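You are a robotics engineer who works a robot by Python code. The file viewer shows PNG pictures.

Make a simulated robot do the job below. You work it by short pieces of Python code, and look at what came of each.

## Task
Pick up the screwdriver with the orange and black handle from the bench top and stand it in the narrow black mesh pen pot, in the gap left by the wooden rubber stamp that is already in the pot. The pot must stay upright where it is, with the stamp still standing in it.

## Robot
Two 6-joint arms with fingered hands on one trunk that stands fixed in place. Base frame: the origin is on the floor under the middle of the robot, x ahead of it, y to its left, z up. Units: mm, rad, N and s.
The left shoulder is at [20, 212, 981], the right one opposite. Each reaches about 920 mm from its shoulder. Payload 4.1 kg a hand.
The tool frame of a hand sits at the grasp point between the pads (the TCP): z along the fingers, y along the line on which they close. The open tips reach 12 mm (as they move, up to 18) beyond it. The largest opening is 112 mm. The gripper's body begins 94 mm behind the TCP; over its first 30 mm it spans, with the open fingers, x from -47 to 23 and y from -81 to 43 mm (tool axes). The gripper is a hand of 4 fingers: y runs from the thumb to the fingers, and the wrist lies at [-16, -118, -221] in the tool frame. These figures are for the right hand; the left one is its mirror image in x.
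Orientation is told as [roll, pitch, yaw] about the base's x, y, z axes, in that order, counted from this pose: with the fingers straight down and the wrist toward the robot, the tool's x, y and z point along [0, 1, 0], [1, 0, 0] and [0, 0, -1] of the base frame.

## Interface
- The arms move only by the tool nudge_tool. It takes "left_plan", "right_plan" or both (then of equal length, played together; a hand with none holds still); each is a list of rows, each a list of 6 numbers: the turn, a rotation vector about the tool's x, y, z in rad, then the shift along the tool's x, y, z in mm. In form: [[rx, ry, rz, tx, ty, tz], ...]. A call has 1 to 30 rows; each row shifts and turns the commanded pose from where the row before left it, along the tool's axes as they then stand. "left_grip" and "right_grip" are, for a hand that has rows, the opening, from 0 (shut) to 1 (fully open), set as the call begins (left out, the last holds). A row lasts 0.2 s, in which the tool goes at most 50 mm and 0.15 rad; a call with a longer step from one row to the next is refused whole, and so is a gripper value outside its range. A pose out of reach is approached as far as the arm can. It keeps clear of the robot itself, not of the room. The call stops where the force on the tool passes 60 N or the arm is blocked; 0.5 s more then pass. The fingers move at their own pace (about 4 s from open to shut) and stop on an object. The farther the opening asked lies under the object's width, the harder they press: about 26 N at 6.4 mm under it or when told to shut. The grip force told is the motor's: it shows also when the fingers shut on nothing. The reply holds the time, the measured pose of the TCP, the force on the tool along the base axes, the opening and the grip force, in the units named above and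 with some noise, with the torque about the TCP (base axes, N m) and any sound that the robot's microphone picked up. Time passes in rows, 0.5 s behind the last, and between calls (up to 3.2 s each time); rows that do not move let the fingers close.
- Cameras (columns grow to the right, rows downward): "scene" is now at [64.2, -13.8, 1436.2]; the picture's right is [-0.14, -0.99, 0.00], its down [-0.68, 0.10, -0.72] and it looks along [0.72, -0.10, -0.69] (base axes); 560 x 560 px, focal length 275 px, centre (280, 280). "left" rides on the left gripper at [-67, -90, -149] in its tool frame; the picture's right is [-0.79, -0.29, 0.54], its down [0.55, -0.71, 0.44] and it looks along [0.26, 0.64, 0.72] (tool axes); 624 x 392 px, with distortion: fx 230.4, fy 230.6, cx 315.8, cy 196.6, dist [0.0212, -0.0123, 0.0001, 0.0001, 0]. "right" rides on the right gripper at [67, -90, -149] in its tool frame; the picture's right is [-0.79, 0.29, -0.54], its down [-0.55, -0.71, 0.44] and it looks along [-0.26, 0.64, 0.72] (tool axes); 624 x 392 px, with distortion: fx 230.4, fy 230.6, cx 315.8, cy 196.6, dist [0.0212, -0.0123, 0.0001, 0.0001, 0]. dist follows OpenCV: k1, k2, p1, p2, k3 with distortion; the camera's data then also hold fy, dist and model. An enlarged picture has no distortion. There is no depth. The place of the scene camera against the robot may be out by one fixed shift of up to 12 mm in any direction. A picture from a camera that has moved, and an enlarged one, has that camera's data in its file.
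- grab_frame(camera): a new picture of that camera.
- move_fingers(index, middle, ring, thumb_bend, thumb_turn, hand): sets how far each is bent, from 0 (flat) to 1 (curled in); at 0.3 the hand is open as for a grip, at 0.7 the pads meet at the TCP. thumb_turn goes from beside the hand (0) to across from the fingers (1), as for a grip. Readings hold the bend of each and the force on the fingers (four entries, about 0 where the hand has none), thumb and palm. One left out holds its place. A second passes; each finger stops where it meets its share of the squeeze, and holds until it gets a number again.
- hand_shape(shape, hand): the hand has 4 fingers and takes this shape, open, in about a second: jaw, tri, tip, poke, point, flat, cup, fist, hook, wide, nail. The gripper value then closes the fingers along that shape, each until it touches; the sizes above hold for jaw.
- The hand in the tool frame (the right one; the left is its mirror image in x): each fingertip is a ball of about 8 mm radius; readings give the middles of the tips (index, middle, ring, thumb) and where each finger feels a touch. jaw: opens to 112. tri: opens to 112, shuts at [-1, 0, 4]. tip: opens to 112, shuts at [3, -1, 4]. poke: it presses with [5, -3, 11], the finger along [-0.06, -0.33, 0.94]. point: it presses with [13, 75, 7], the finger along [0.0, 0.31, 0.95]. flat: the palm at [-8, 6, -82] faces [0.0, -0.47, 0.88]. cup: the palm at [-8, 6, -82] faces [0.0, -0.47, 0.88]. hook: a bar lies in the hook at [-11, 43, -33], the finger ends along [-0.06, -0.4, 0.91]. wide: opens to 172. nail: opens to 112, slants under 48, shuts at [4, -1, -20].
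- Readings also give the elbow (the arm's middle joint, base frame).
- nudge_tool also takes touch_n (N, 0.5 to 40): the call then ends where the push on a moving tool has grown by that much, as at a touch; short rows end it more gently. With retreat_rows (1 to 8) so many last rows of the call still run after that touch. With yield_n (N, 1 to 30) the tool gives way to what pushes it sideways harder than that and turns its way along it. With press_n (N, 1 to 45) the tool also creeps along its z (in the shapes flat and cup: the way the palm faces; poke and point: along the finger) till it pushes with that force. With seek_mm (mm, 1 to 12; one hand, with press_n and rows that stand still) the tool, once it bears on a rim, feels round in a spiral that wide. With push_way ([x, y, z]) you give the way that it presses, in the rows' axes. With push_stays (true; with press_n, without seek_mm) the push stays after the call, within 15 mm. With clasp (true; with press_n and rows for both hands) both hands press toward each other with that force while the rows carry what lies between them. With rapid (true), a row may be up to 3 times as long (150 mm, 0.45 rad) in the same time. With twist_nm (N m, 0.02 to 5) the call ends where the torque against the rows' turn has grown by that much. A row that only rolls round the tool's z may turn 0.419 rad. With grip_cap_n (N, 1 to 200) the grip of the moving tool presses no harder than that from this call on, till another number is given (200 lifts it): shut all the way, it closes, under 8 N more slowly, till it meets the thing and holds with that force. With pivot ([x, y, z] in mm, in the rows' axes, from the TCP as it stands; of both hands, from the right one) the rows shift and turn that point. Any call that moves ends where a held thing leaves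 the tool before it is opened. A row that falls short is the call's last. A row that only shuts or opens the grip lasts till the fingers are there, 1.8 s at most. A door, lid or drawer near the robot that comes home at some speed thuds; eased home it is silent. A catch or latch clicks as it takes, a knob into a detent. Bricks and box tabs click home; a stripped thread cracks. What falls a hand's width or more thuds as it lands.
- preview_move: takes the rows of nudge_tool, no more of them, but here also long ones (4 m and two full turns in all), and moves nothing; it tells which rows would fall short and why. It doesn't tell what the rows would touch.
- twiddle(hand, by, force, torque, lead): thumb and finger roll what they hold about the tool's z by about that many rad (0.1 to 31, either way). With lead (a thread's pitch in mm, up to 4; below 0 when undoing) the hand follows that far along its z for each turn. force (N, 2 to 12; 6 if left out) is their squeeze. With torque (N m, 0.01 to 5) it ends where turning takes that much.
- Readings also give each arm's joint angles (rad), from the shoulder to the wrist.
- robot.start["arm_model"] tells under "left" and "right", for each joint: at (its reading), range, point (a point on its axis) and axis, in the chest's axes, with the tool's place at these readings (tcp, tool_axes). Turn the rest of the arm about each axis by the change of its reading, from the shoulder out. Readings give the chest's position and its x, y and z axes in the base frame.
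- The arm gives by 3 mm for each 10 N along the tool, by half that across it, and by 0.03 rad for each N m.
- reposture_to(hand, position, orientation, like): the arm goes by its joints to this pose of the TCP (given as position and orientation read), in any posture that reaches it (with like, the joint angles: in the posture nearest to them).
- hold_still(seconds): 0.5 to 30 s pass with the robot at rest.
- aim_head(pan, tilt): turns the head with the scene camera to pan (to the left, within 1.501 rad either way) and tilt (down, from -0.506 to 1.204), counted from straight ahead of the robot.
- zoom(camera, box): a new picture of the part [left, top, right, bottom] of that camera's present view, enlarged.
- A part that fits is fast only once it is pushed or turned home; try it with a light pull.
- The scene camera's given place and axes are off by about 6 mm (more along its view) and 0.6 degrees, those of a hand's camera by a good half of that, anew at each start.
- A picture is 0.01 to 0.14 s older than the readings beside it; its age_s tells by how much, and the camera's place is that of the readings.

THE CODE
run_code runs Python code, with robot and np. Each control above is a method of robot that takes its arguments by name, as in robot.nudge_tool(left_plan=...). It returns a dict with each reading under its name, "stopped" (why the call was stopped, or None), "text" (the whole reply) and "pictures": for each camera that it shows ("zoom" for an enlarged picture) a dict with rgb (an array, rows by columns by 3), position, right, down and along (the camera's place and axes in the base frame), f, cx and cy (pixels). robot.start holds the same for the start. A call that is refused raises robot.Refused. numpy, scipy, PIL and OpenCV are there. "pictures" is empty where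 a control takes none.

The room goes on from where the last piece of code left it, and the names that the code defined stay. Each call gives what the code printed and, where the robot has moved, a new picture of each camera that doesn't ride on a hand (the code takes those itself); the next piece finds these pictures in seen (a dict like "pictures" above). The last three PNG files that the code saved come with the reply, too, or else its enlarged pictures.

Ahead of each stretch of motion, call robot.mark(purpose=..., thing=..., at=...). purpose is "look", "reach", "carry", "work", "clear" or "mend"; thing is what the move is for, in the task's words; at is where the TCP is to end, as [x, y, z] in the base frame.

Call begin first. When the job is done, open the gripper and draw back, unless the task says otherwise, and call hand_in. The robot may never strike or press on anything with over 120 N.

Request:
begin()

```text
The code runs in /workdir/runs/start0.
time: 0.0
left_position: [425.7, 185.3, 1225.6]
left_orientation: [0.001, 0.001, 0.001]
left_wrist_force: [-0.2, 0.4, 0.3]
left_torque: [0.02, 0.01, 0.02]
left_gripper_width: 111.8
left_grip_force: 0.0
left_shape: jaw
left_bend: [0.3, 0.3, 0.3, 0.3, 0.97]
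left_finger forces: [0.1, 0.0, 0.0, 0.1, 0.0, 0.0]
left_fingertips: [[-12.1, 63.3, 3.5], [10.6, 63.5, 4.4], [33.8, 63.7, 0.6], [0.3, -64.0, 2.1]]
left_joint angles: [-0.682, 0.026, 0.0, 1.585, -0.675, 1.241, 0.695]
left_elbow: [55.8, 313.3, 1341.8]
right_position: [347.5, -181.3, 1244.6]
right_orientation: [-0.001, 0.0, 0.001]
right_wrist_force: [0.1, 0.2, 0.6]
right_torque: [0.0, -0.02, 0.02]
right_gripper_width: 111.7
right_grip_force: 0.0
right_shape: jaw
right_bend: [0.3, 0.3, 0.3, 0.3, 0.97]
right_finger forces: [0.0, 0.1, 0.0, 0.0, 0.1, 0.0]
right_fingertips: [[11.6, 63.0, 4.2], [-11.3, 64.1, 3.4], [-34.6, 64.0, -0.7], [-0.1, -64.2, 1.6]]
right_joint angles: [-0.881, -0.122, 0.0, 1.689, -0.703, 1.4, 0.826]
right_elbow: [11.2, -343.5, 1328.8]
chest position: [-0.1, 0.4, 980.6]
chest axes: [[1.0, 0.0, 0.0], [0.0, 1.0, 0.0], [0.0, 0.0, 1.0]]
head pan, tilt: [-0.145, 0.763]
at 0 s; pictures: scene
```

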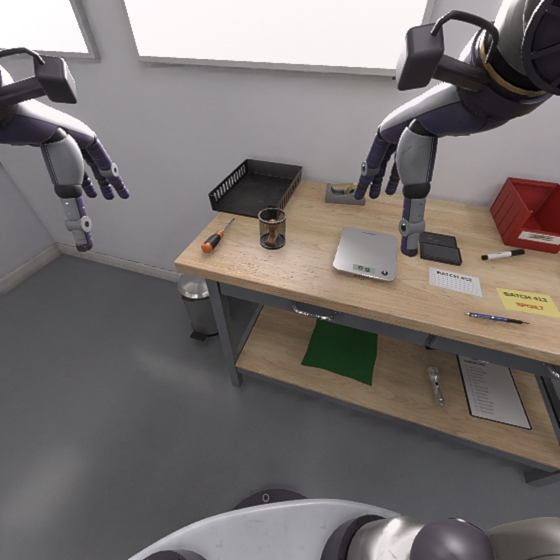

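```python
from PIL import Image
import json
def save(p,name,s=1):
    im=Image.fromarray(p['rgb'])
    if s!=1: im=im.resize((int(im.width*s),int(im.height*s)),Image.LANCZOS)
    im.save(name)
def info(p): return {k:(np.round(v,4).tolist() if not isinstance(v,str) else v) for k,v in p.items() if k!='rgb'}
print(robot.start.keys())
print(robot.start['arm_model'])
z1=robot.zoom(camera='scene',box=[185,175,305,295])['pictures']['zoom']; save(z1,'z1.png'); print(info(z1), z1['rgb'].shape)
l0=robot.grab_frame(camera='left')['pictures']['left']; save(l0,'l0.png',2); print(info(l0))
r0=robot.grab_frame(camera='right')['pictures']['right']; save(r0,'r0.png',2); print(info(r0))
s0=robot.start['pictures']['scene']; print(info(s0))
```

```text
dict_keys(['stopped', 'text', 'time', 'left_position', 'left_orientation', 'left_wrist_force', 'left_torque', 'left_gripper_width', 'left_grip_force', 'left_shape', 'left_bend', 'left_finger forces', 'left_fingertips', 'left_joint angles', 'left_elbow', 'right_position', 'right_orientation', 'right_wrist_force', 'right_torque', 'right_gripper_width', 'right_grip_force', 'right_shape', 'right_bend', 'right_finger forces', 'right_fingertips', 'right_joint angles', 'right_elbow', 'chest position', 'chest axes', 'head pan, tilt', 'pictures', 'arm_model'])
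{'left': {'at': [-0.68173, 0.02653, 0.0, 1.58389, -0.67562, 1.24058, 0.69394], 'range': [[-2.25147, 2.25147], [-1.46608, 2.05949], [0.0, 0.0], [0.03491, 2.56563], [-2.86234, 2.86234], [-2.00713, 2.00713], [-3.00197, 3.00197]], 'point': [[20.0, 156.6, -151.4], [20.0, 211.9, 0.0], [22.3, 248.4, 105.5], [55.8, 311.9, 358.6], [126.7, 269.1, 409.1], [306.8, 201.7, 467.2], [348.9, 201.6, 411.3]], 'axis': [[0.0, 0.3429, 0.9394], [0.6301, 0.7294, -0.2663], [0.0, 0.0, 0.0], [0.6301, 0.7294, -0.2663], [-0.7759, 0.605, -0.1787], [0.511, 0.7688, 0.3846], [-0.6016, 0.0003, 0.7988]], 'slides': [False, False, False, False, False, False, False], 'tcp': [424.9, 185.1, 245.9], 'tool_axes': [[0.0001, 1.0, -0.0003], [1.0, -0.0001, -0.0003], [-0.0003, -0.0003, -1.0]]}, 'right': {'at': [-0.88087, -0.12147, 0.0, 1.68983, -0.70424, 1.4001, 0.82467], 'range': [[-2.25147, 2.25147], [-1.46608, 2.05949], [0.0, 0.0], [0.03491, 2.56563], [-2.86234, 2.86234], [-2.00713, 2.00713], [-3.00197, 3.00197]], 'point': [[20.0, -156.6, -151.4], [20.0, -211.9, 0.0], [11.4, -259.7, 100.5], [14.2, -346.7, 348.8], [71.4, -294.2, 406.9], [229.6, -198.5, 485.5], [271.7, -198.5, 429.5]], 'axis': [[0.0, 0.3429, -0.9394], [-0.7713, 0.5979, 0.2183], [0.0, 0.0, 0.0], [-0.7713, 0.5979, 0.2183], [0.6365, 0.7237, 0.2668], [-0.5868, 0.6789, -0.4414], [0.6014, 0.0003, -0.799]], 'slides': [False, False, False, False, False, False, False], 'tcp': [347.7, -181.9, 264.0], 'tool_axes': [[-0.0001, 1.0, 0.0003], [1.0, 0.0001, -0.0005], [-0.0005, 0.0003, -1.0]]}}
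{'position': [64.2, -13.8, 1436.2], 'right': [-0.1446, -0.9895, 0.0], 'down': [-0.6838, 0.0999, -0.7228], 'along': [0.7152, -0.1045, -0.6911], 'f': 1284.8, 'cx': 443.3, 'cy': 490.0, 'age_s': 0.072} (560, 560, 3)
{'position': [334.8, 118.2, 1374.1], 'right': [-0.2865, -0.7925, -0.5384], 'down': [-0.7103, 0.5528, -0.4358], 'along': [0.6429, 0.2576, -0.7213], 'f': 230.4, 'cx': 315.8, 'cy': 196.6, 'fy': 230.6, 'dist': [0.0212, -0.0123, 0.0001, 0.0001, 0.0], 'model': 'radial', 'age_s': 0.092}
{'position': [257.5, -115.0, 1393.5], 'right': [0.2866, -0.7924, 0.5385], 'down': [-0.7107, -0.5527, -0.4352], 'along': [0.6425, -0.258, -0.7216], 'f': 230.4, 'cx': 315.8, 'cy': 196.6, 'fy': 230.6, 'dist': [0.0212, -0.0123, 0.0001, 0.0001, 0.0], 'model': 'radial', 'age_s': 0.095}
{'position': [64.2, -13.8, 1436.2], 'right': [-0.1446, -0.9895, 0.0], 'down': [-0.6838, 0.0999, -0.7228], 'along': [0.7152, -0.1045, -0.6911], 'f': 275.3, 'cx': 280.0, 'cy': 280.0, 'age_s': 0.072}
at 0 s; pictures: z1.png, l0.png, r0.png
```

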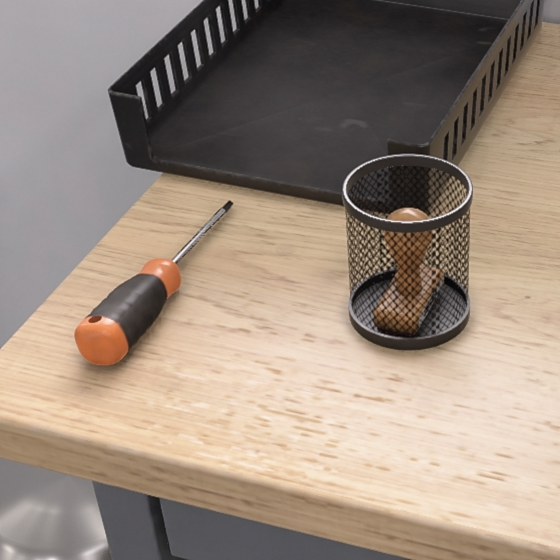

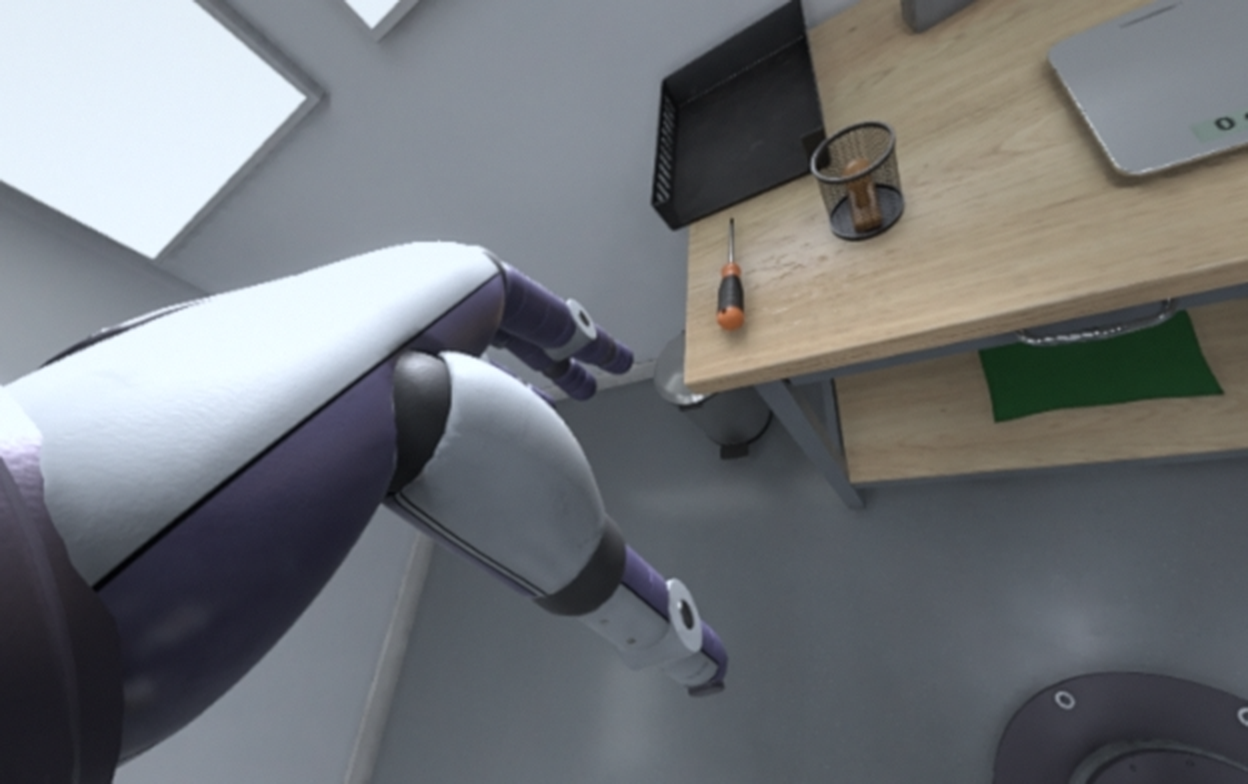

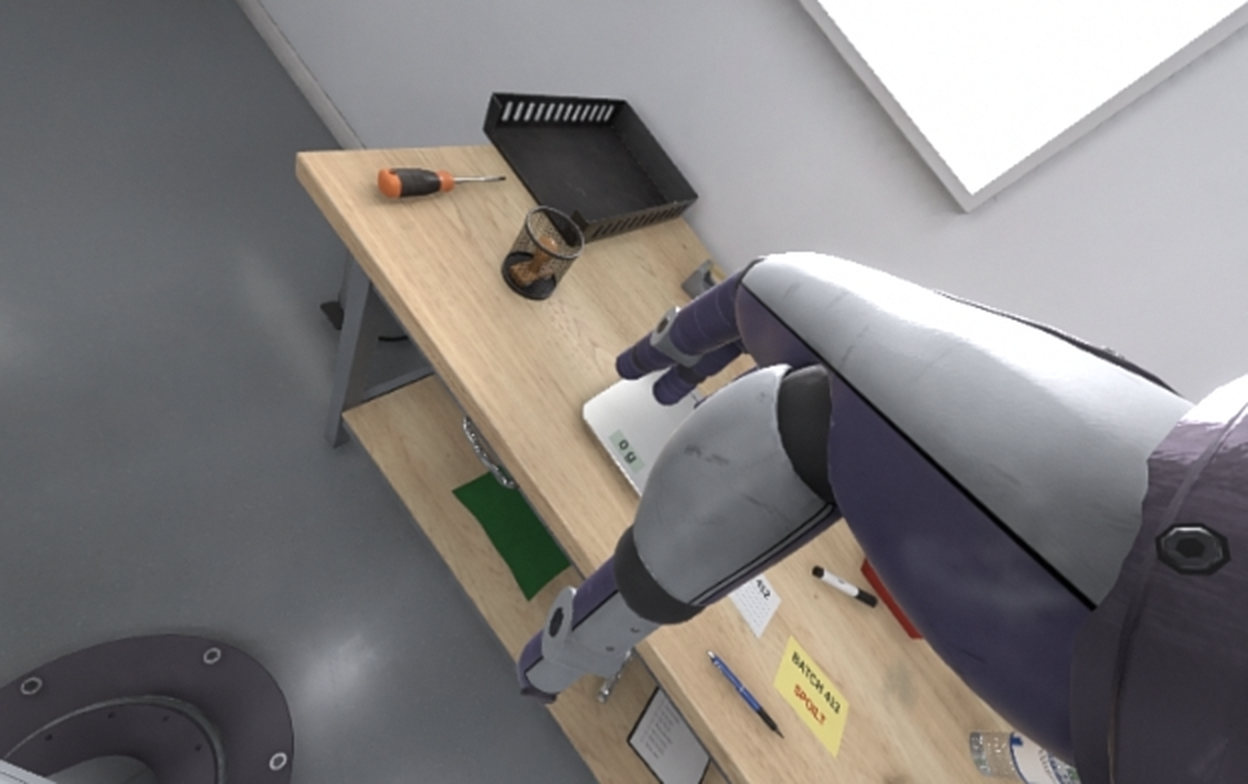

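```python
zl=robot.zoom(camera='left',box=[340,50,470,180])['pictures']['zoom']; save(zl,'zl.png',2); print(info(zl), zl['rgb'].shape)
zr=robot.zoom(camera='right',box=[175,50,305,180])['pictures']['zoom']; save(zr,'zr.png',2); print(info(zr), zr['rgb'].shape)
save(z1,'z1.png',2)
```

```text
{'position': [334.8, 118.2, 1374.1], 'right': [-0.2865, -0.7925, -0.5384], 'down': [-0.7103, 0.5528, -0.4358], 'along': [0.6429, 0.2576, -0.7213], 'f': 693.6, 'cx': 45.3, 'cy': 438.0, 'age_s': 0.092} (388, 624, 3)
{'position': [257.5, -115.0, 1393.5], 'right': [0.2866, -0.7924, 0.5385], 'down': [-0.7107, -0.5527, -0.4352], 'along': [0.6425, -0.258, -0.7216], 'f': 693.6, 'cx': 538.7, 'cy': 438.0, 'age_s': 0.095} (388, 624, 3)
at 0 s; pictures: zl.png, zr.png, z1.png
```

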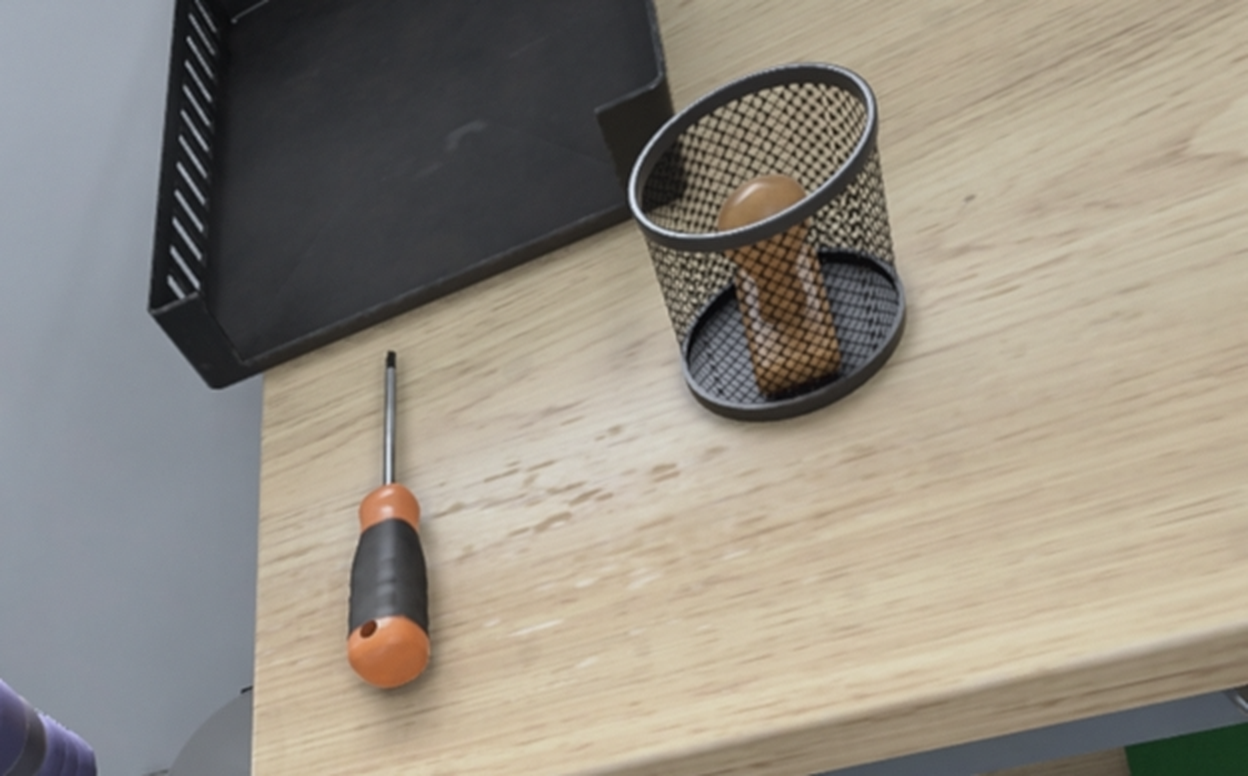

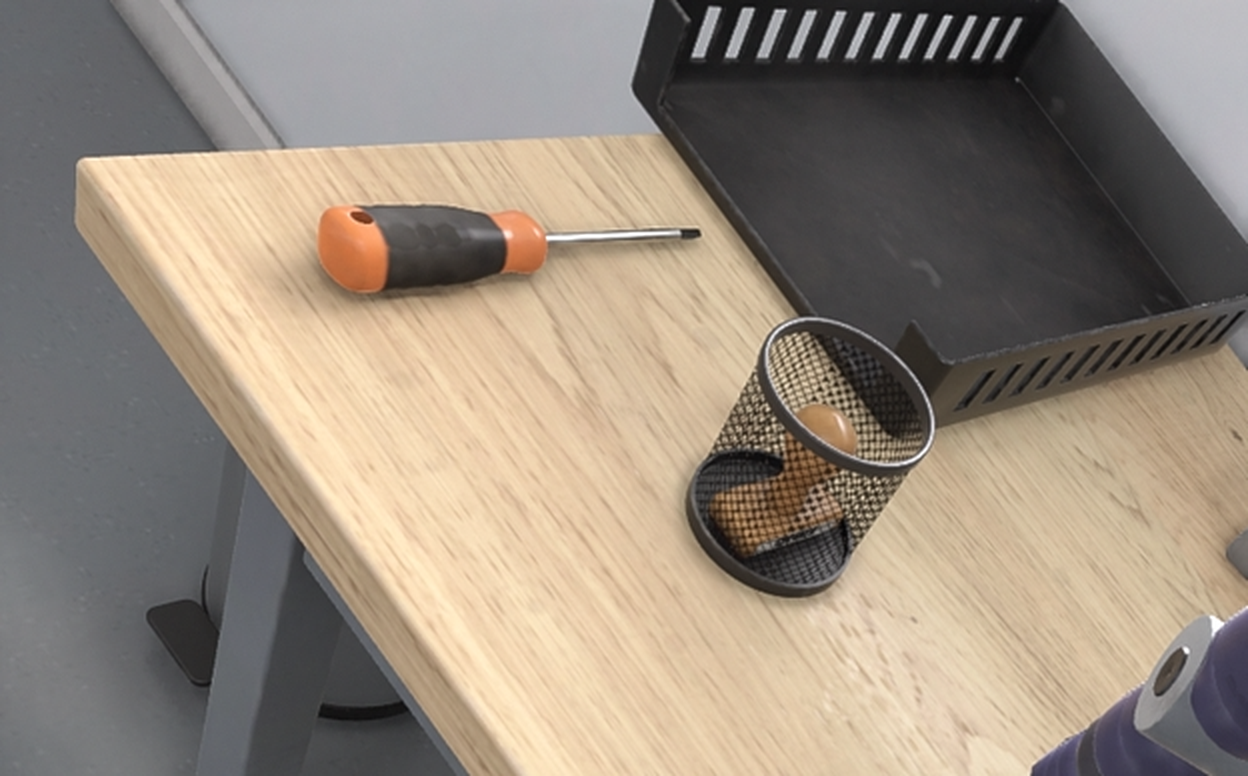

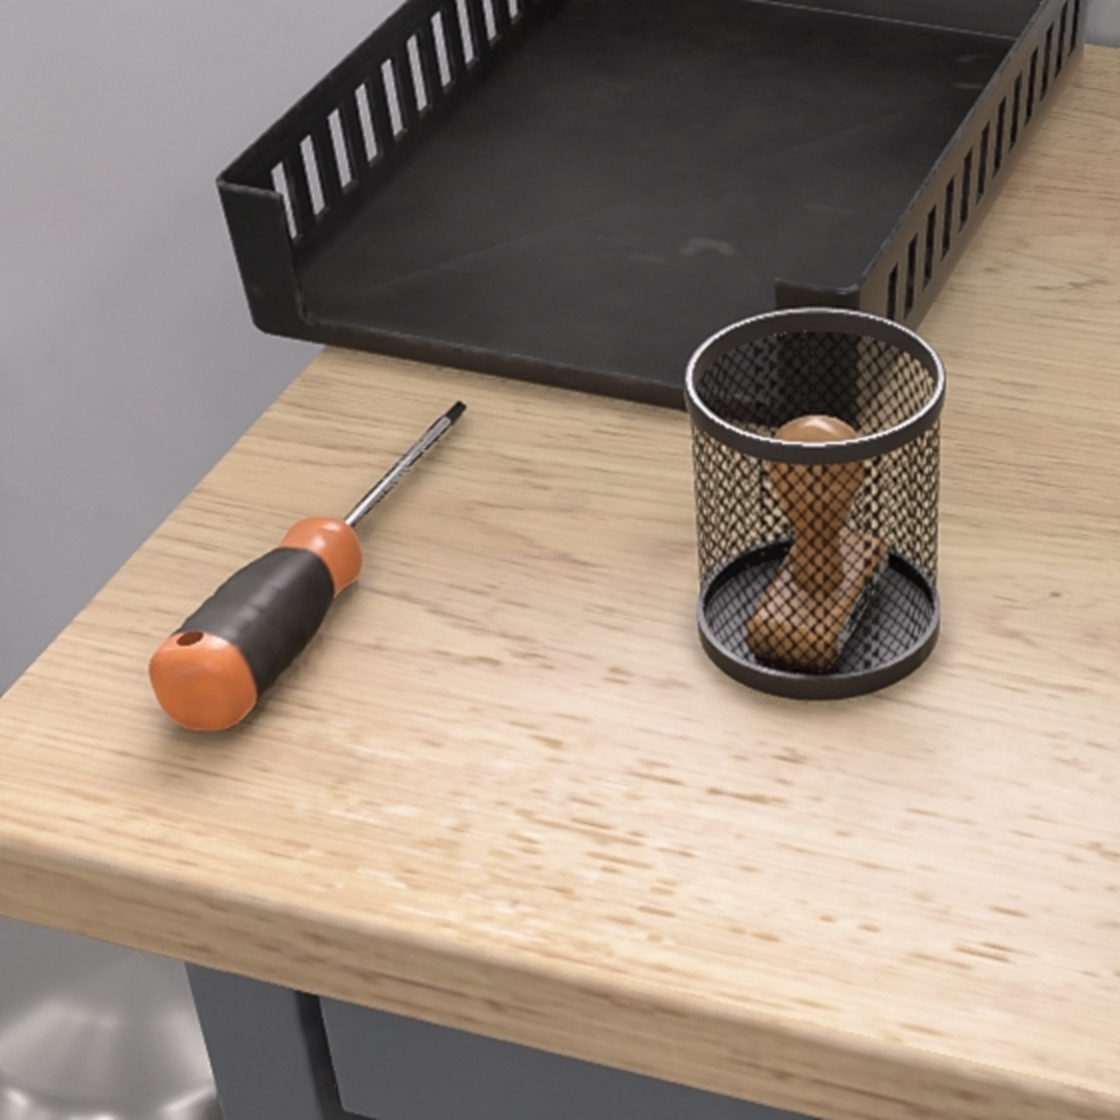

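```python
import cv2
from scipy.spatial.transform import Rotation as Rot
from scipy.optimize import least_squares
def ray(p,u,v):
    fx=p['f']; fy=p.get('fy',fx)
    if 'dist' in p and p['dist'] is not None:
        K=np.array([[fx,0,p['cx']],[0,fy,p['cy']],[0,0,1.]])
        x,y=cv2.undistortPoints(np.array([[[u,v]]],float),K,np.array(p['dist'],float))[0,0]
    else:
        x=(u-p['cx'])/fx; y=(v-p['cy'])/fy
    d=np.array(p['along'])+x*np.array(p['right'])+y*np.array(p['down'])
    return np.array(p['position'],float), d/np.linalg.norm(d)
def proj(p,X):
    X=np.atleast_2d(X)-np.array(p['position'])
    x=X@np.array(p['right']); y=X@np.array(p['down']); z=X@np.array(p['along'])
    x=x/z;y=y/z
    if 'dist' in p and p['dist'] is not None:
        k1,k2,p1,p2,k3=p['dist']; r2=x*x+y*y; f=1+k1*r2+k2*r2*r2+k3*r2**3
        x,y=x*f+2*p1*x*y+p2*(r2+2*x*x), y*f+p1*(r2+2*y*y)+2*p2*x*y
    return np.c_[p['cx']+p['f']*x,p['cy']+p.get('fy',p['f'])*y]
def tri(obs,s=2):
    A=np.zeros((3,3));b=np.zeros(3);rs=[]
    for p,u,v in obs:
        o,d=ray(p,u/s,v/s); M=np.eye(3)-np.outer(d,d); A+=M;b+=M@o; rs.append((o,d))
    X=np.linalg.solve(A,b)
    return X.round(1),[round(float(np.linalg.norm(np.cross(X-o,d))),1) for o,d in rs]
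def onz(p,u,v,z,s=2):
    o,d=ray(p,u/s,v/s); return (o+d*(z-o[2])/d[2]).round(1)
for n,obs in dict(tip=[(zl,391,352),(zr,700,233),(z1,463,403)],hole=[(zl,369,629),(zr,362,216),(z1,189,638)],lip=[(zl,595,110),(zr,913,320),(z1,777,281)],
   rim=[(zl,753,152),(zr,847,392),(z1,815,377)],base=[(zl,793,330),(zr,770,520),(z1,819,612)],knob=[(zl,763,213),(zr,822,435),(z1,816,460)],corner=[(l0,685,384),(r0,298,155),(s0,351,524)]).items():
    print(n,tri(obs), tri(obs[:2]))
```

```text
tip (array([879.6,  30.3, 941.9]), [9.0, 10.0, 14.5]) (array([897.3,  36.9, 922.3]), [4.6, 4.6])
hole (array([719. , 111.1, 966.5]), [7.2, 8.7, 10.3]) (array([732.9, 118.9, 947.3]), [4.4, 4.4])
lip (array([863.7, -80.9, 989.9]), [7.9, 10.1, 15.3]) (array([871.8, -76. , 978.6]), [4.3, 4.3])
rim (array([ 745.2,  -81. , 1022.6]), [7.2, 9.2, 13.9]) (array([ 750.8,  -76.7, 1012.7]), [3.9, 3.9])
base (array([746.9, -81.1, 936.2]), [7.2, 9.1, 12.9]) (array([753.3, -77.1, 924.9]), [4.5, 4.5])
knob (array([749.6, -81.4, 992.2]), [6.8, 9.0, 13.0]) (array([754.4, -77. , 983.3]), [4.3, 4.3])
corner (array([682.9, 196.4, 938. ]), [8.8, 10.0, 10.5]) (array([702.9, 211.4, 908.7]), [5.2, 5.2])
at 0 s; pictures: none, as the robot has not moved
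```

```python
AM=robot.start['arm_model']; CH=np.array([0,0,980.6])
def fk(side,q,full=False):
    m=AM[side]; R=np.eye(3); t=np.zeros(3); pts=[]
    for i in range(7):
        a=np.array(m['axis'][i]); p=np.array(m['point'][i])
        pts.append(R@p+t+CH)
        if np.linalg.norm(a)<.5: continue
        Ri=Rot.from_rotvec(a/np.linalg.norm(a)*(q[i]-m['at'][i])).as_matrix()
        t=t+R@(p-Ri@p); R=R@Ri
    P=R@np.array(m['tcp'])+t+CH; RR=R@np.array(m['tool_axes']).T
    return (P,RR,pts) if full else (P,RR)
IDX=[0,1,3,4,5,6]
def ik(side,P,R,q0):
    rg=np.array(AM[side]['range'])[IDX]
    def f(x):
        q=np.zeros(7);q[IDX]=x; p,r=fk(side,q)
        return np.r_[(p-P),200*Rot.from_matrix(r@R.T).as_rotvec()]
    x0=np.clip(np.array(q0)[IDX],rg[:,0]+1e-3,rg[:,1]-1e-3)
    s=least_squares(f,x0,bounds=(rg[:,0],rg[:,1]),max_nfev=60)
    q=np.zeros(7);q[IDX]=s.x
    return q,np.linalg.norm(s.fun)
R0=np.array([[0,1,0],[1,0,0],[0,0,-1.]]).T
def ori2R(o): return Rot.from_euler('xyz',o).as_matrix()@R0
def R2ori(R): return Rot.from_matrix(R@R0.T).as_euler('xyz')
def unit(v): v=np.array(v,float); return v/np.linalg.norm(v)
np.set_printoptions(suppress=True,precision=3,linewidth=160)
d=unit([164.4,-82,0]); G=np.array([762,104,932.])
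def graspR(d,sgn,a,b=0):
    z=np.array([0,0,-1.])*np.cos(a)+d*np.sin(a); y=sgn*np.cross([0,0,1.],d); y=unit(y); x=np.cross(y,z)
    return Rot.from_rotvec(d*b).as_matrix()@np.c_[x,y,z]
for side in ['left','right']:
  for sgn in [1,-1]:
    for a in [10,15,20,25,30,40,50]:
      for b in [0,10]:
        R=graspR(d,sgn,np.radians(a),np.radians(b)); q,e=ik(side,G,R,AM[side]['at'])
        if e<15: print(side,sgn,a,b,q,round(e,1),fk(side,q,True)[2][3].round())
```

```text
left 1 10 0 [-0.402  1.34   0.     0.407 -0.99   1.347  1.686] 11.8 [ 361.   93. 1077.]
left 1 10 10 [-0.426  1.387  0.     0.423 -1.164  1.37   1.754] 4.5 [ 359.   78. 1064.]
left 1 15 0 [-0.398  1.317  0.     0.455 -0.99   1.303  1.749] 0.0 [ 360.   97. 1085.]
left 1 15 10 [-0.416  1.218  0.     0.81  -1.238  1.23   2.016] 0.0 [ 351.  107. 1120.]
left 1 20 0 [-0.384  1.126  0.     0.907 -1.104  1.094  2.045] 0.0 [ 346.  132. 1146.]
left 1 20 10 [-0.4    1.119  0.     1.049 -1.339  1.119  2.225] 0.0 [ 343.  128. 1150.]
left 1 25 0 [-0.367  1.043  0.     1.115 -1.223  0.972  2.248] 0.0 [ 337.  151. 1169.]
left 1 25 10 [-0.381  1.053  0.     1.216 -1.458  1.035  2.413] 0.0 [ 337.  145. 1168.]
left 1 30 0 [-0.346  0.986  0.     1.273 -1.366  0.879  2.453] 0.0 [ 331.  167. 1184.]
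left 1 30 10 [-0.357  1.005  0.     1.348 -1.593  0.972  2.6  ] 0.0 [ 333.  160. 1179.]
left 1 40 0 [-0.29   0.915  0.     1.498 -1.718  0.768  2.884] 0.0 [ 324.  195. 1198.]
left 1 40 10 [-0.299  0.946  0.     1.537 -1.898  0.908  2.969] 0.0 [ 329.  187. 1190.]
left -1 40 10 [ 0.048  1.253  0.     0.319 -2.717 -1.305  0.66 ] 10.7 [ 384.  256. 1052.]
left -1 50 0 [ 0.116  1.215  0.     0.529 -2.43  -1.227  0.433] 0.0 [ 379.  284. 1056.]
left -1 50 10 [ 0.077  1.098  0.     0.743 -2.537 -1.054  0.348] 0.0 [ 367.  284. 1100.]
right 1 15 10 [-0.25   1.341  0.     0.373 -2.862 -0.784  1.972] 14.0 [ 379. -143. 1058.]
right 1 20 10 [-0.262  1.264  0.     0.567 -2.862 -0.625  1.907] 11.3 [ 373. -149. 1086.]
right 1 25 0 [-0.523  1.382  0.     0.288 -0.253  0.835 -0.746] 14.4 [ 343.  -49. 1077.]
right 1 30 0 [-0.537  1.389  0.     0.308 -0.33   0.8   -0.728] 5.4 [ 340.  -44. 1076.]
right 1 30 10 [-0.5    1.186  0.     0.805 -0.325  0.38  -0.634] 0.0 [ 335.  -87. 1139.]
right 1 40 0 [-0.538  1.195  0.     0.915 -0.898  0.399 -0.235] 0.0 [ 329.  -74. 1140.]
right 1 40 10 [-0.387  1.1    0.     1.19  -2.133  0.124  1.005] 0.0 [ 342. -135. 1154.]
right 1 50 0 [-0.472  1.135  0.     1.184 -1.878  0.327  0.608] 0.0 [ 334. -104. 1152.]
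right 1 50 10 [-0.38   1.103  0.     1.238 -2.589  0.29   1.351] 0.0 [ 344. -137. 1152.]
at 0 s; pictures: none, as the robot has not moved
```

```python
ps=robot.zoom(camera='scene',box=[242,198,302,258])['pictures']['zoom']; save(ps,'ps.png',2); print(info(ps))
pl=robot.zoom(camera='left',box=[378,57,480,123])['pictures']['zoom']; save(pl,'pl.png',2); print(info(pl))
pr=robot.zoom(camera='right',box=[224,96,320,156])['pictures']['zoom']; save(pr,'pr.png',2); print(info(pr))
```

```text
{'position': [64.2, -13.8, 1436.2], 'right': [-0.1446, -0.9895, 0.0], 'down': [-0.6838, 0.0999, -0.7228], 'along': [0.7152, -0.1045, -0.6911], 'f': 2569.6, 'cx': 354.7, 'cy': 765.3, 'age_s': 0.072}
{'position': [334.8, 118.2, 1374.1], 'right': [-0.2865, -0.7925, -0.5384], 'down': [-0.7103, 0.5528, -0.4358], 'along': [0.6429, 0.2576, -0.7213], 'f': 1364.8, 'cx': -353.2, 'cy': 820.3, 'age_s': 0.092}
{'position': [257.5, -115.0, 1393.5], 'right': [0.2866, -0.7924, 0.5385], 'down': [-0.7107, -0.5527, -0.4352], 'along': [0.6425, -0.258, -0.7216], 'f': 1498.2, 'cx': 595.5, 'cy': 651.3, 'age_s': 0.095}
at 0 s; pictures: ps.png, pl.png, pr.png
```

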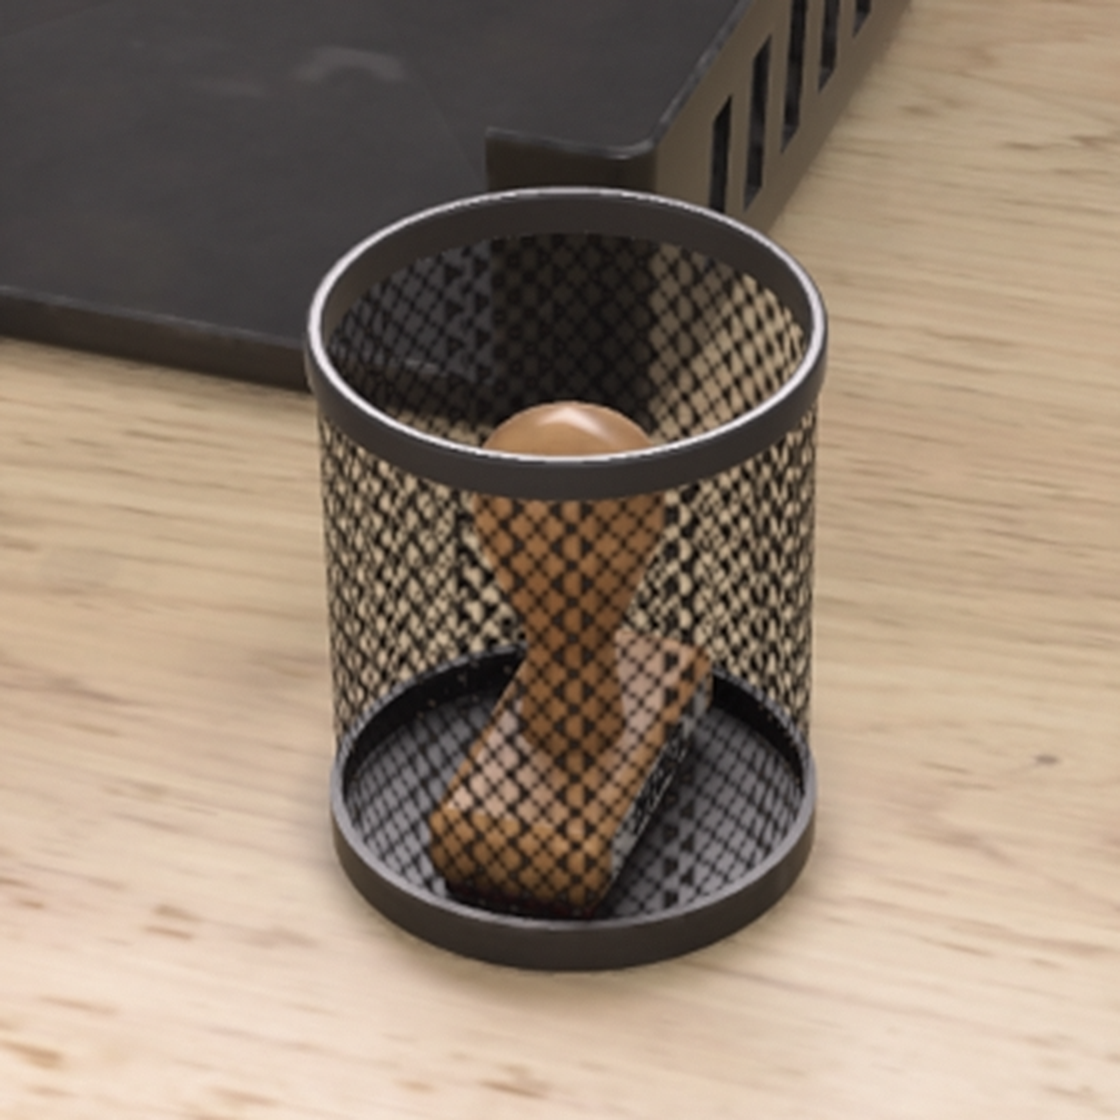

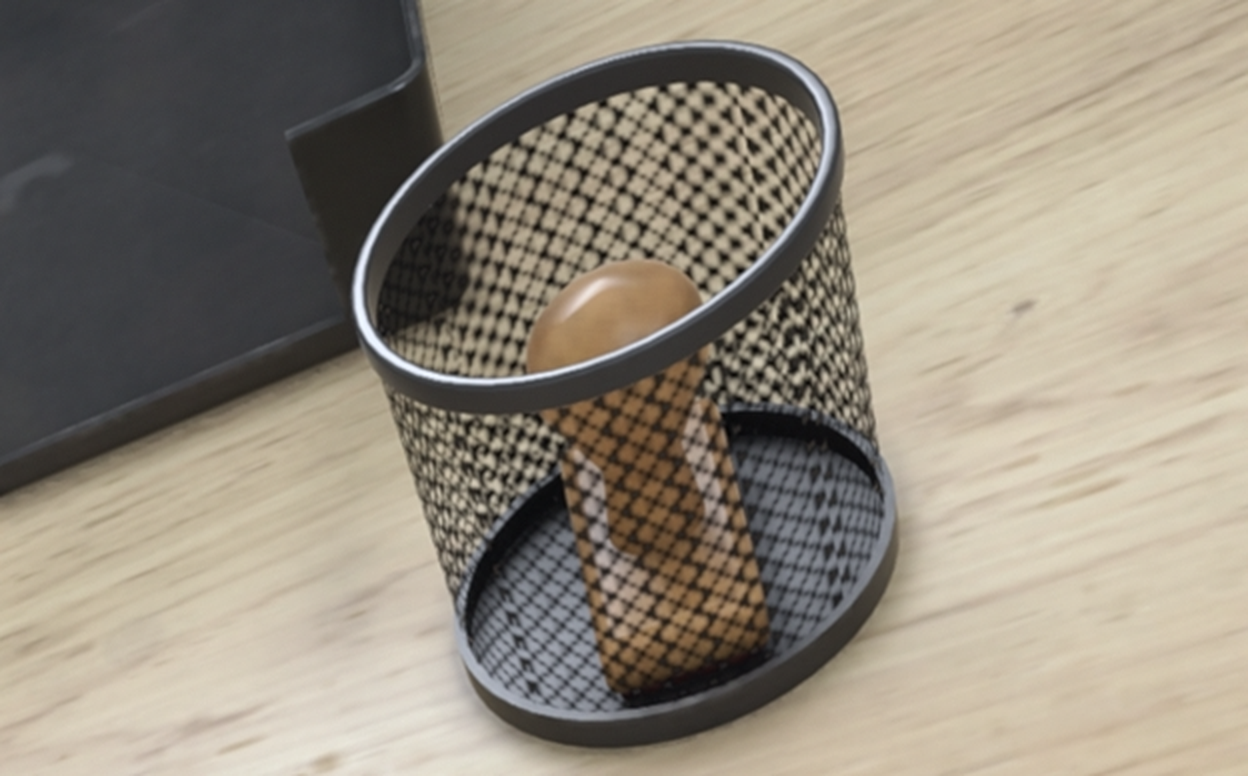

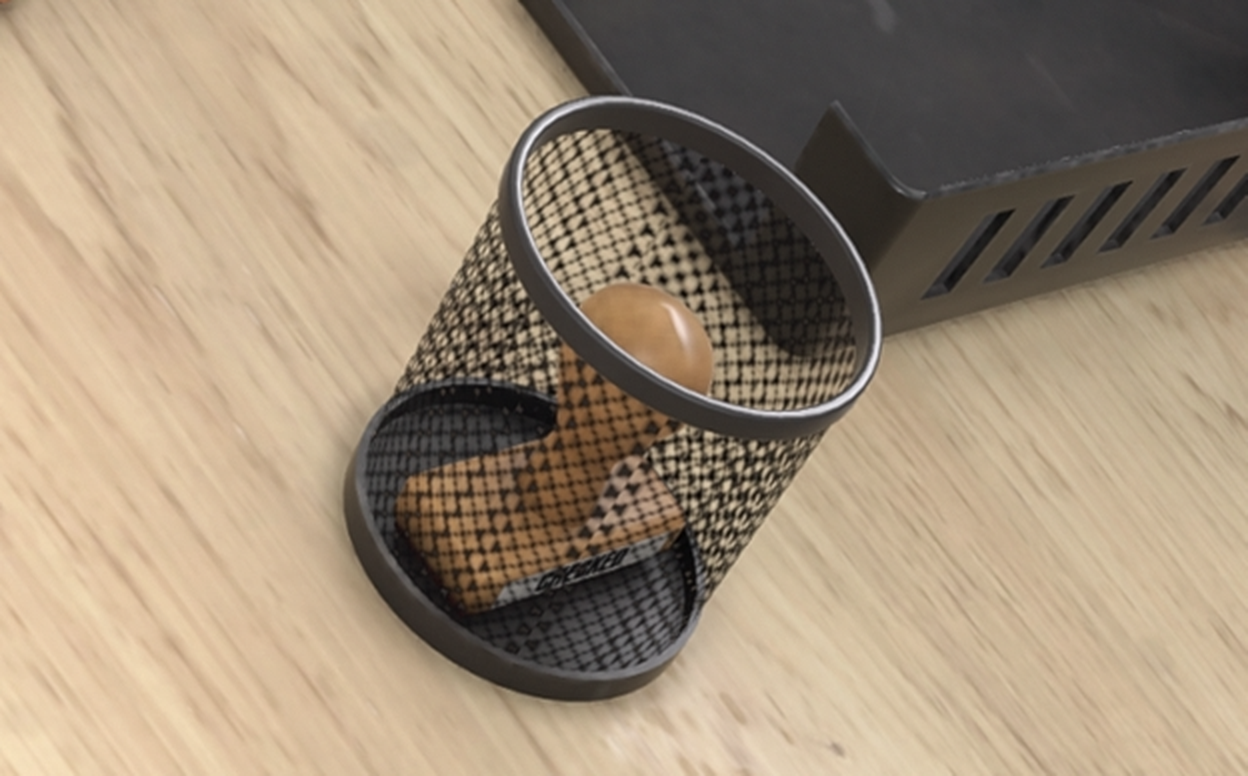

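```python
Ppl=np.array([760,-55,1070.])
def placeR(Rg,d,yaw,dn=np.array([0,0,-1.])):
    t=Rg.T@d  # tip dir in the tool
    h=unit(np.array([0,0,1.])-t*t[2]) # tool z across the screwdriver
    H=np.array([np.cos(yaw),np.sin(yaw),0]); H=unit(H-dn*(H@dn))
    return np.c_[dn,H,np.cross(dn,H)]@np.c_[t,h,np.cross(t,h)].T
rng=np.random.default_rng(0)
def allik(side,P,R,n=14):
    out=[];rg=np.array(AM[side]['range'])
    for k in range(n):
        q0=np.array([-0.3,1,0,1,0,0,0.]); q0[4:]=rng.uniform(rg[4:,0],rg[4:,1])
        q,e=ik(side,P,R,q0)
        if e<1 and not any(np.abs(q-o).max()<.05 for o in out): out.append(q)
    return out
for side,a in [('left',20),('left',30),('right',35)]:
    Rg=graspR(d,1,np.radians(a)); print(side,a,allik(side,G,Rg))
    for yaw in ([-100,-80,-60,-40,-20,0] if side=='left' else [0,20,40,60,80]):
        print('  ',yaw,allik(side,Ppl,placeR(Rg,d,np.radians(yaw))))
```

```text
left 20 [array([-0.282,  1.226,  0.   ,  0.32 ,  2.21 , -1.268, -1.601]), array([-0.384,  1.126,  0.   ,  0.907, -1.104,  1.094,  2.045])]
   -100 []
   -80 []
   -60 []
   -40 []
   -20 [array([-0.213,  0.911,  0.   ,  1.195, -1.819, -0.613, -0.141]), array([-0.308,  0.972,  0.   ,  0.709,  0.821,  0.743, -2.611])]
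   0 [array([-0.447,  0.868,  0.   ,  1.045,  0.621,  0.174, -2.329]), array([-0.446,  0.838,  0.   ,  1.355, -0.641, -0.171, -1.082])]
left 30 [array([-0.275,  1.044,  0.   ,  0.764,  2.083, -0.98 , -1.246]), array([-0.346,  0.986,  0.   ,  1.273, -1.366,  0.879,  2.453])]
   -100 []
   -80 []
   -60 []
   -40 []
   -20 [array([-0.192,  1.013,  0.   ,  0.834, -2.31 , -0.782,  0.475]), array([-0.344,  1.096,  0.   ,  0.377,  0.546,  0.977, -2.205])]
   0 [array([-0.318,  0.865,  0.   ,  1.239, -2.048, -0.217,  0.358]), array([-0.469,  0.907,  0.   ,  0.929,  0.197,  0.363, -1.795])]
right 35 [array([-0.547,  1.284,  0.   ,  0.613, -0.513,  0.598, -0.58 ])]
   0 [array([-0.55 ,  1.082,  0.   ,  0.983, -1.455,  1.303,  2.938]), array([-0.515,  1.179,  0.   ,  0.35 ,  1.811, -1.366, -0.753])]
   20 [array([-0.438,  0.892,  0.   ,  0.897,  1.808, -0.934, -0.7  ])]
   40 [array([-0.302,  0.768,  0.   ,  1.071,  1.975, -0.512, -1.008])]
   60 []
   80 [array([-0.199,  0.879,  0.   ,  0.796,  0.364,  0.606,  0.353]), array([-0.029,  0.837,  0.   ,  1.116, -2.317, -0.465,  2.916])]
at 0 s; pictures: none, as the robot has not moved
```

```python
ss=robot.zoom(camera='scene',box=[192,208,246,262])['pictures']['zoom']; save(ss,'ss.png',2)
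sl=robot.zoom(camera='left',box=[312,103,420,171])['pictures']['zoom']; save(sl,'sl.png',2)
sr=robot.zoom(camera='right',box=[172,62,272,124])['pictures']['zoom']; save(sr,'sr.png',2)
for p in (ss,sl,sr): print(info(p))
extraL=[robot.zoom(camera='left',box=b)['pictures']['zoom'] for b in ([330,100,490,200],[450,20,610,120],[450,90,610,190])]
extraR=[robot.zoom(camera='right',box=b)['pictures']['zoom'] for b in ([220,130,380,230],[330,270,490,370],[220,40,380,140])]
extraS=[robot.zoom(camera='scene',box=b)['pictures']['zoom'] for b in ([290,200,410,320],[420,220,540,340],[170,205,260,295],[200,140,310,250])]
fS=[robot.zoom(camera='scene',box=b)['pictures']['zoom'] for b in ([45,155,150,260],[335,160,440,265])]
fL=robot.zoom(camera='left',box=[250,130,380,210])['pictures']['zoom']
```

```text
{'position': [64.2, -13.8, 1436.2], 'right': [-0.1446, -0.9895, 0.0], 'down': [-0.6838, 0.0999, -0.7228], 'along': [0.7152, -0.1045, -0.6911], 'f': 2855.1, 'cx': 912.6, 'cy': 746.7, 'age_s': 0.072}
{'position': [334.8, 118.2, 1374.1], 'right': [-0.2865, -0.7925, -0.5384], 'down': [-0.7103, 0.5528, -0.4358], 'along': [0.6429, 0.2576, -0.7213], 'f': 1320.4, 'cx': 25.5, 'cy': 534.3, 'age_s': 0.092}
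{'position': [257.5, -115.0, 1393.5], 'right': [0.2866, -0.7924, 0.5385], 'down': [-0.7107, -0.5527, -0.4352], 'along': [0.6425, -0.258, -0.7216], 'f': 1448.7, 'cx': 897.9, 'cy': 840.7, 'age_s': 0.095}
at 0 s; pictures: ss.png, sl.png, sr.png
```

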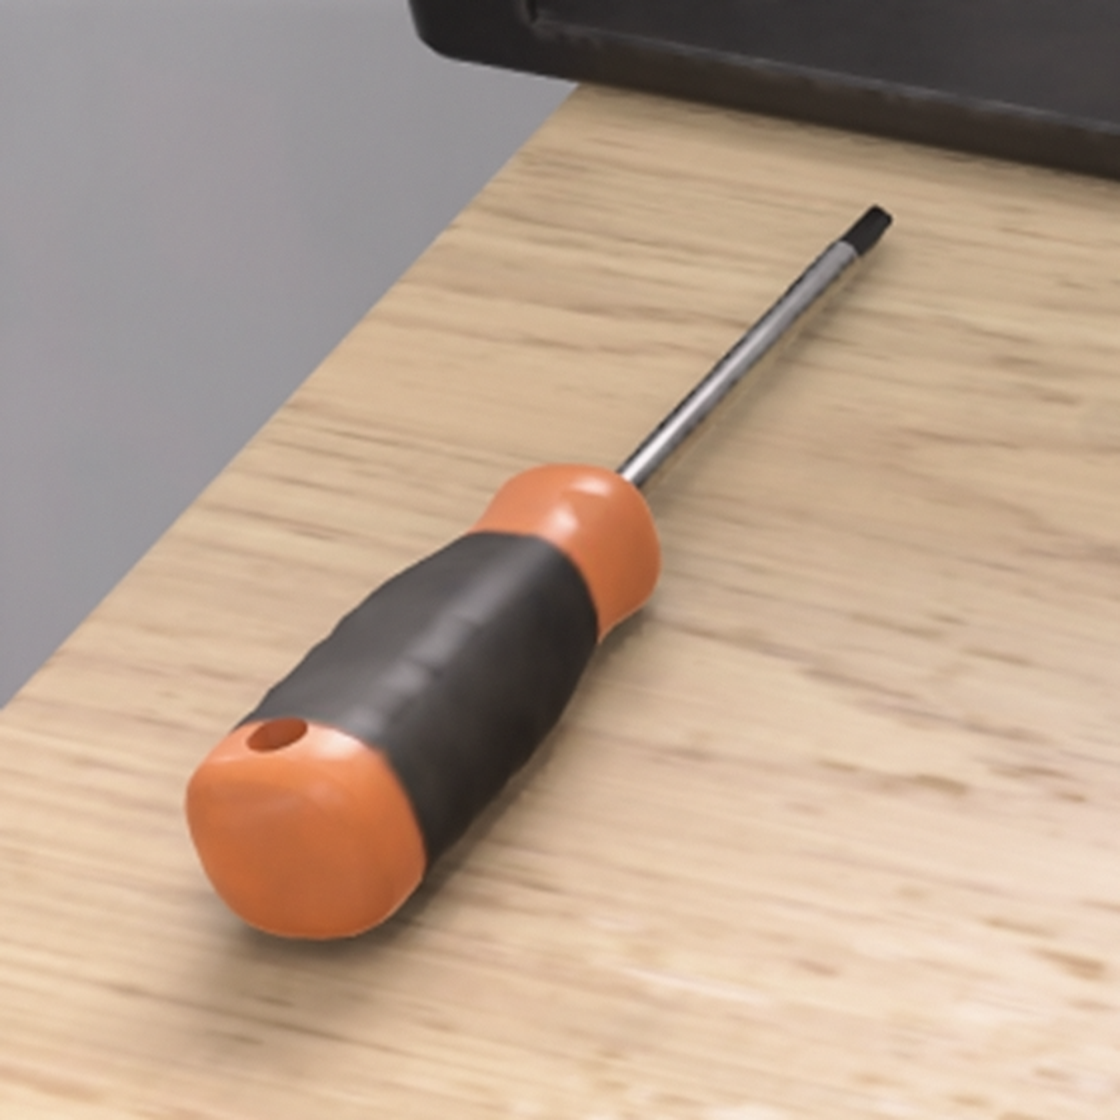

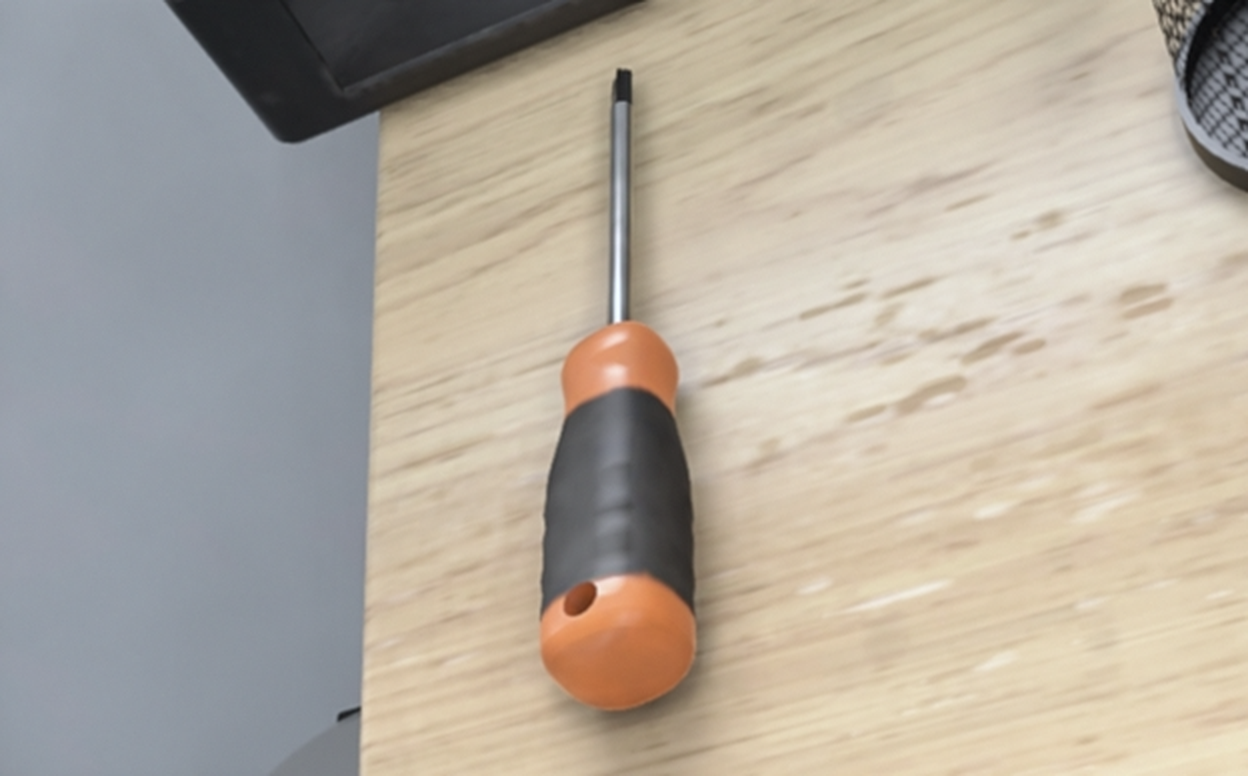

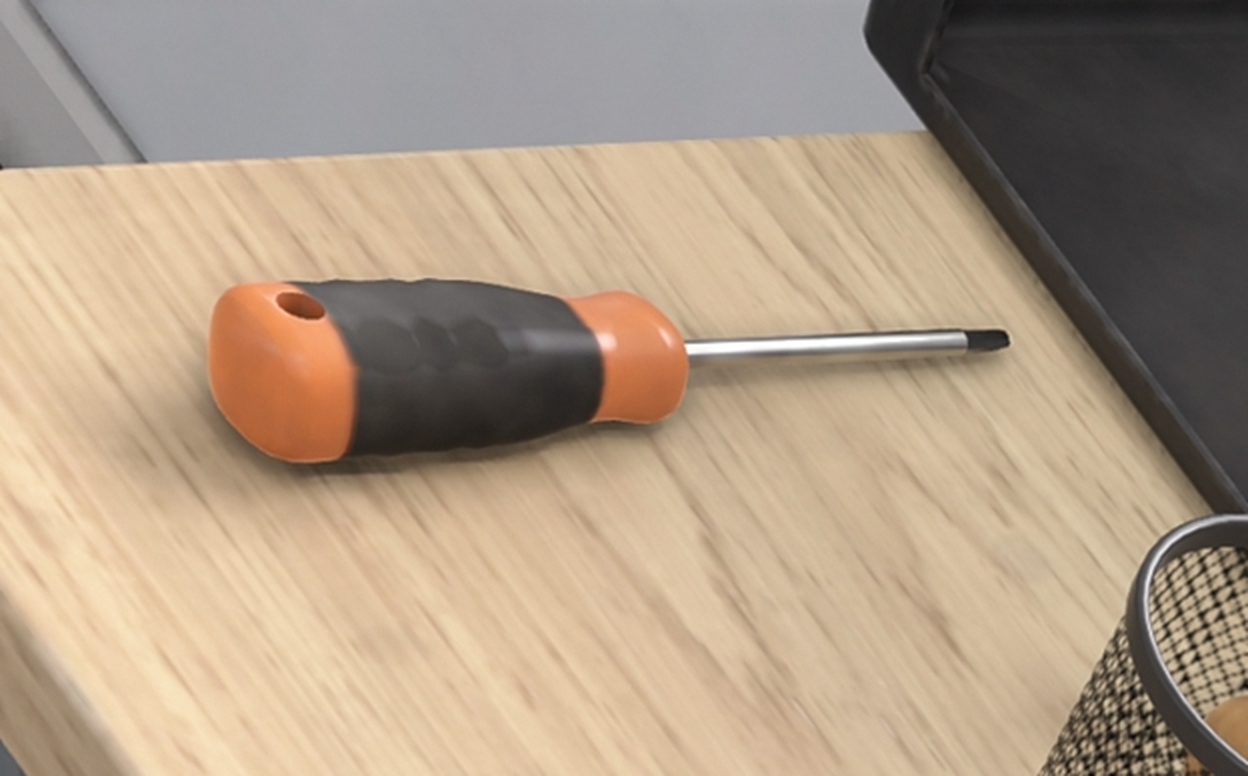

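```python
def pose(r,side='left'): return np.array(r[side+'_position'],float), ori2R(r[side+'_orientation'])
def rows_from(P,R,path):
    rows=[]
    for p,r in path:
        rows.append([float(v) for v in np.r_[Rot.from_matrix(R.T@r).as_rotvec(),R.T@(p-P)]]); P,R=p,r
    return rows
def slerp(Ra,Rb,s): return Ra@Rot.from_rotvec(s*Rot.from_matrix(Ra.T@Rb).as_rotvec()).as_matrix()
def ease(s): s=np.clip(s,0,1); return s*s*(3-2*s)
def bez(pts,s):
    pts=[np.array(p,float) for p in pts]
    while len(pts)>1: pts=[(1-s)*a+s*b for a,b in zip(pts[:-1],pts[1:])]
    return pts[0]
def chk(path,q,side='left',every=1):
    for i,(p,r) in enumerate(path):
        q,e=ik(side,p,r,q)
        if i%every==0 or i==len(path)-1: print(i,p.round(),q[IDX].round(2),round(e,1),'elbow',fk(side,q,True)[2][3].round())
    return q
def mx(rows): a=np.array(rows); return np.linalg.norm(a[:,:3],axis=1).max().round(3),np.linalg.norm(a[:,3:],axis=1).max().round(1)
Pc,Rc=np.array([425.2,185.2,1226.1]),R0.copy()
Rg=graspR(d,1,np.radians(20))
Ppre=G-75*Rg[:,2]
N=18
path=[(bez([Pc,Pc+[120,-15,-30],Ppre-70*Rg[:,2],Ppre],ease(i/N)),slerp(Rc,Rg,ease(i/(N-1)))) for i in range(1,N+1)]
rows=rows_from(Pc,Rc,path); print(mx(rows)); chk(path,AM['left']['at'],every=2)
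print(robot.preview_move(left_plan=rows)['text'])
```

```text
(np.float64(0.102), np.float64(38.5))
0 [ 428.  185. 1225.] [-0.68  0.03  1.58 -0.68  1.23  0.71] 0.0 elbow [  58.  311. 1339.]
2 [ 453.  181. 1218.] [-0.65  0.08  1.57 -0.72  1.2   0.8 ] 0.0 elbow [  73.  301. 1340.]
4 [ 497.  174. 1200.] [-0.6   0.18  1.55 -0.78  1.13  0.97] 0.0 elbow [ 103.  282. 1338.]
6 [ 556.  163. 1169.] [-0.54  0.32  1.5  -0.88  1.07  1.2 ] 0.0 elbow [ 149.  257. 1329.]
8 [ 619.  149. 1128.] [-0.49  0.49  1.4  -0.97  1.05  1.45] 0.0 elbow [ 204.  227. 1306.]
10 [ 674.  135. 1084.] [-0.45  0.68  1.26 -1.03  1.07  1.67] 0.0 elbow [ 256.  195. 1270.]
12 [ 712.  125. 1045.] [-0.44  0.84  1.09 -1.05  1.12  1.83] 0.0 elbow [ 294.  168. 1231.]
14 [ 732.  118. 1018.] [-0.43  0.95  0.98 -1.05  1.16  1.93] 0.0 elbow [ 315.  150. 1201.]
16 [ 738.  116. 1004.] [-0.42  0.99  0.94 -1.06  1.17  1.97] 0.0 elbow [ 323.  143. 1189.]
17 [ 739.  115. 1002.] [-0.42  1.    0.94 -1.06  1.17  1.97] 0.0 elbow [ 323.  143. 1188.]
every row is in reach
left fingertips at the last pose, as now bent (base frame): [[778.0, 166.0, 1003.0], [759.0, 177.0, 995.0], [739.0, 187.0, 991.0], [711.0, 58.0, 1001.0]]
at 0 s; pictures: scene
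```

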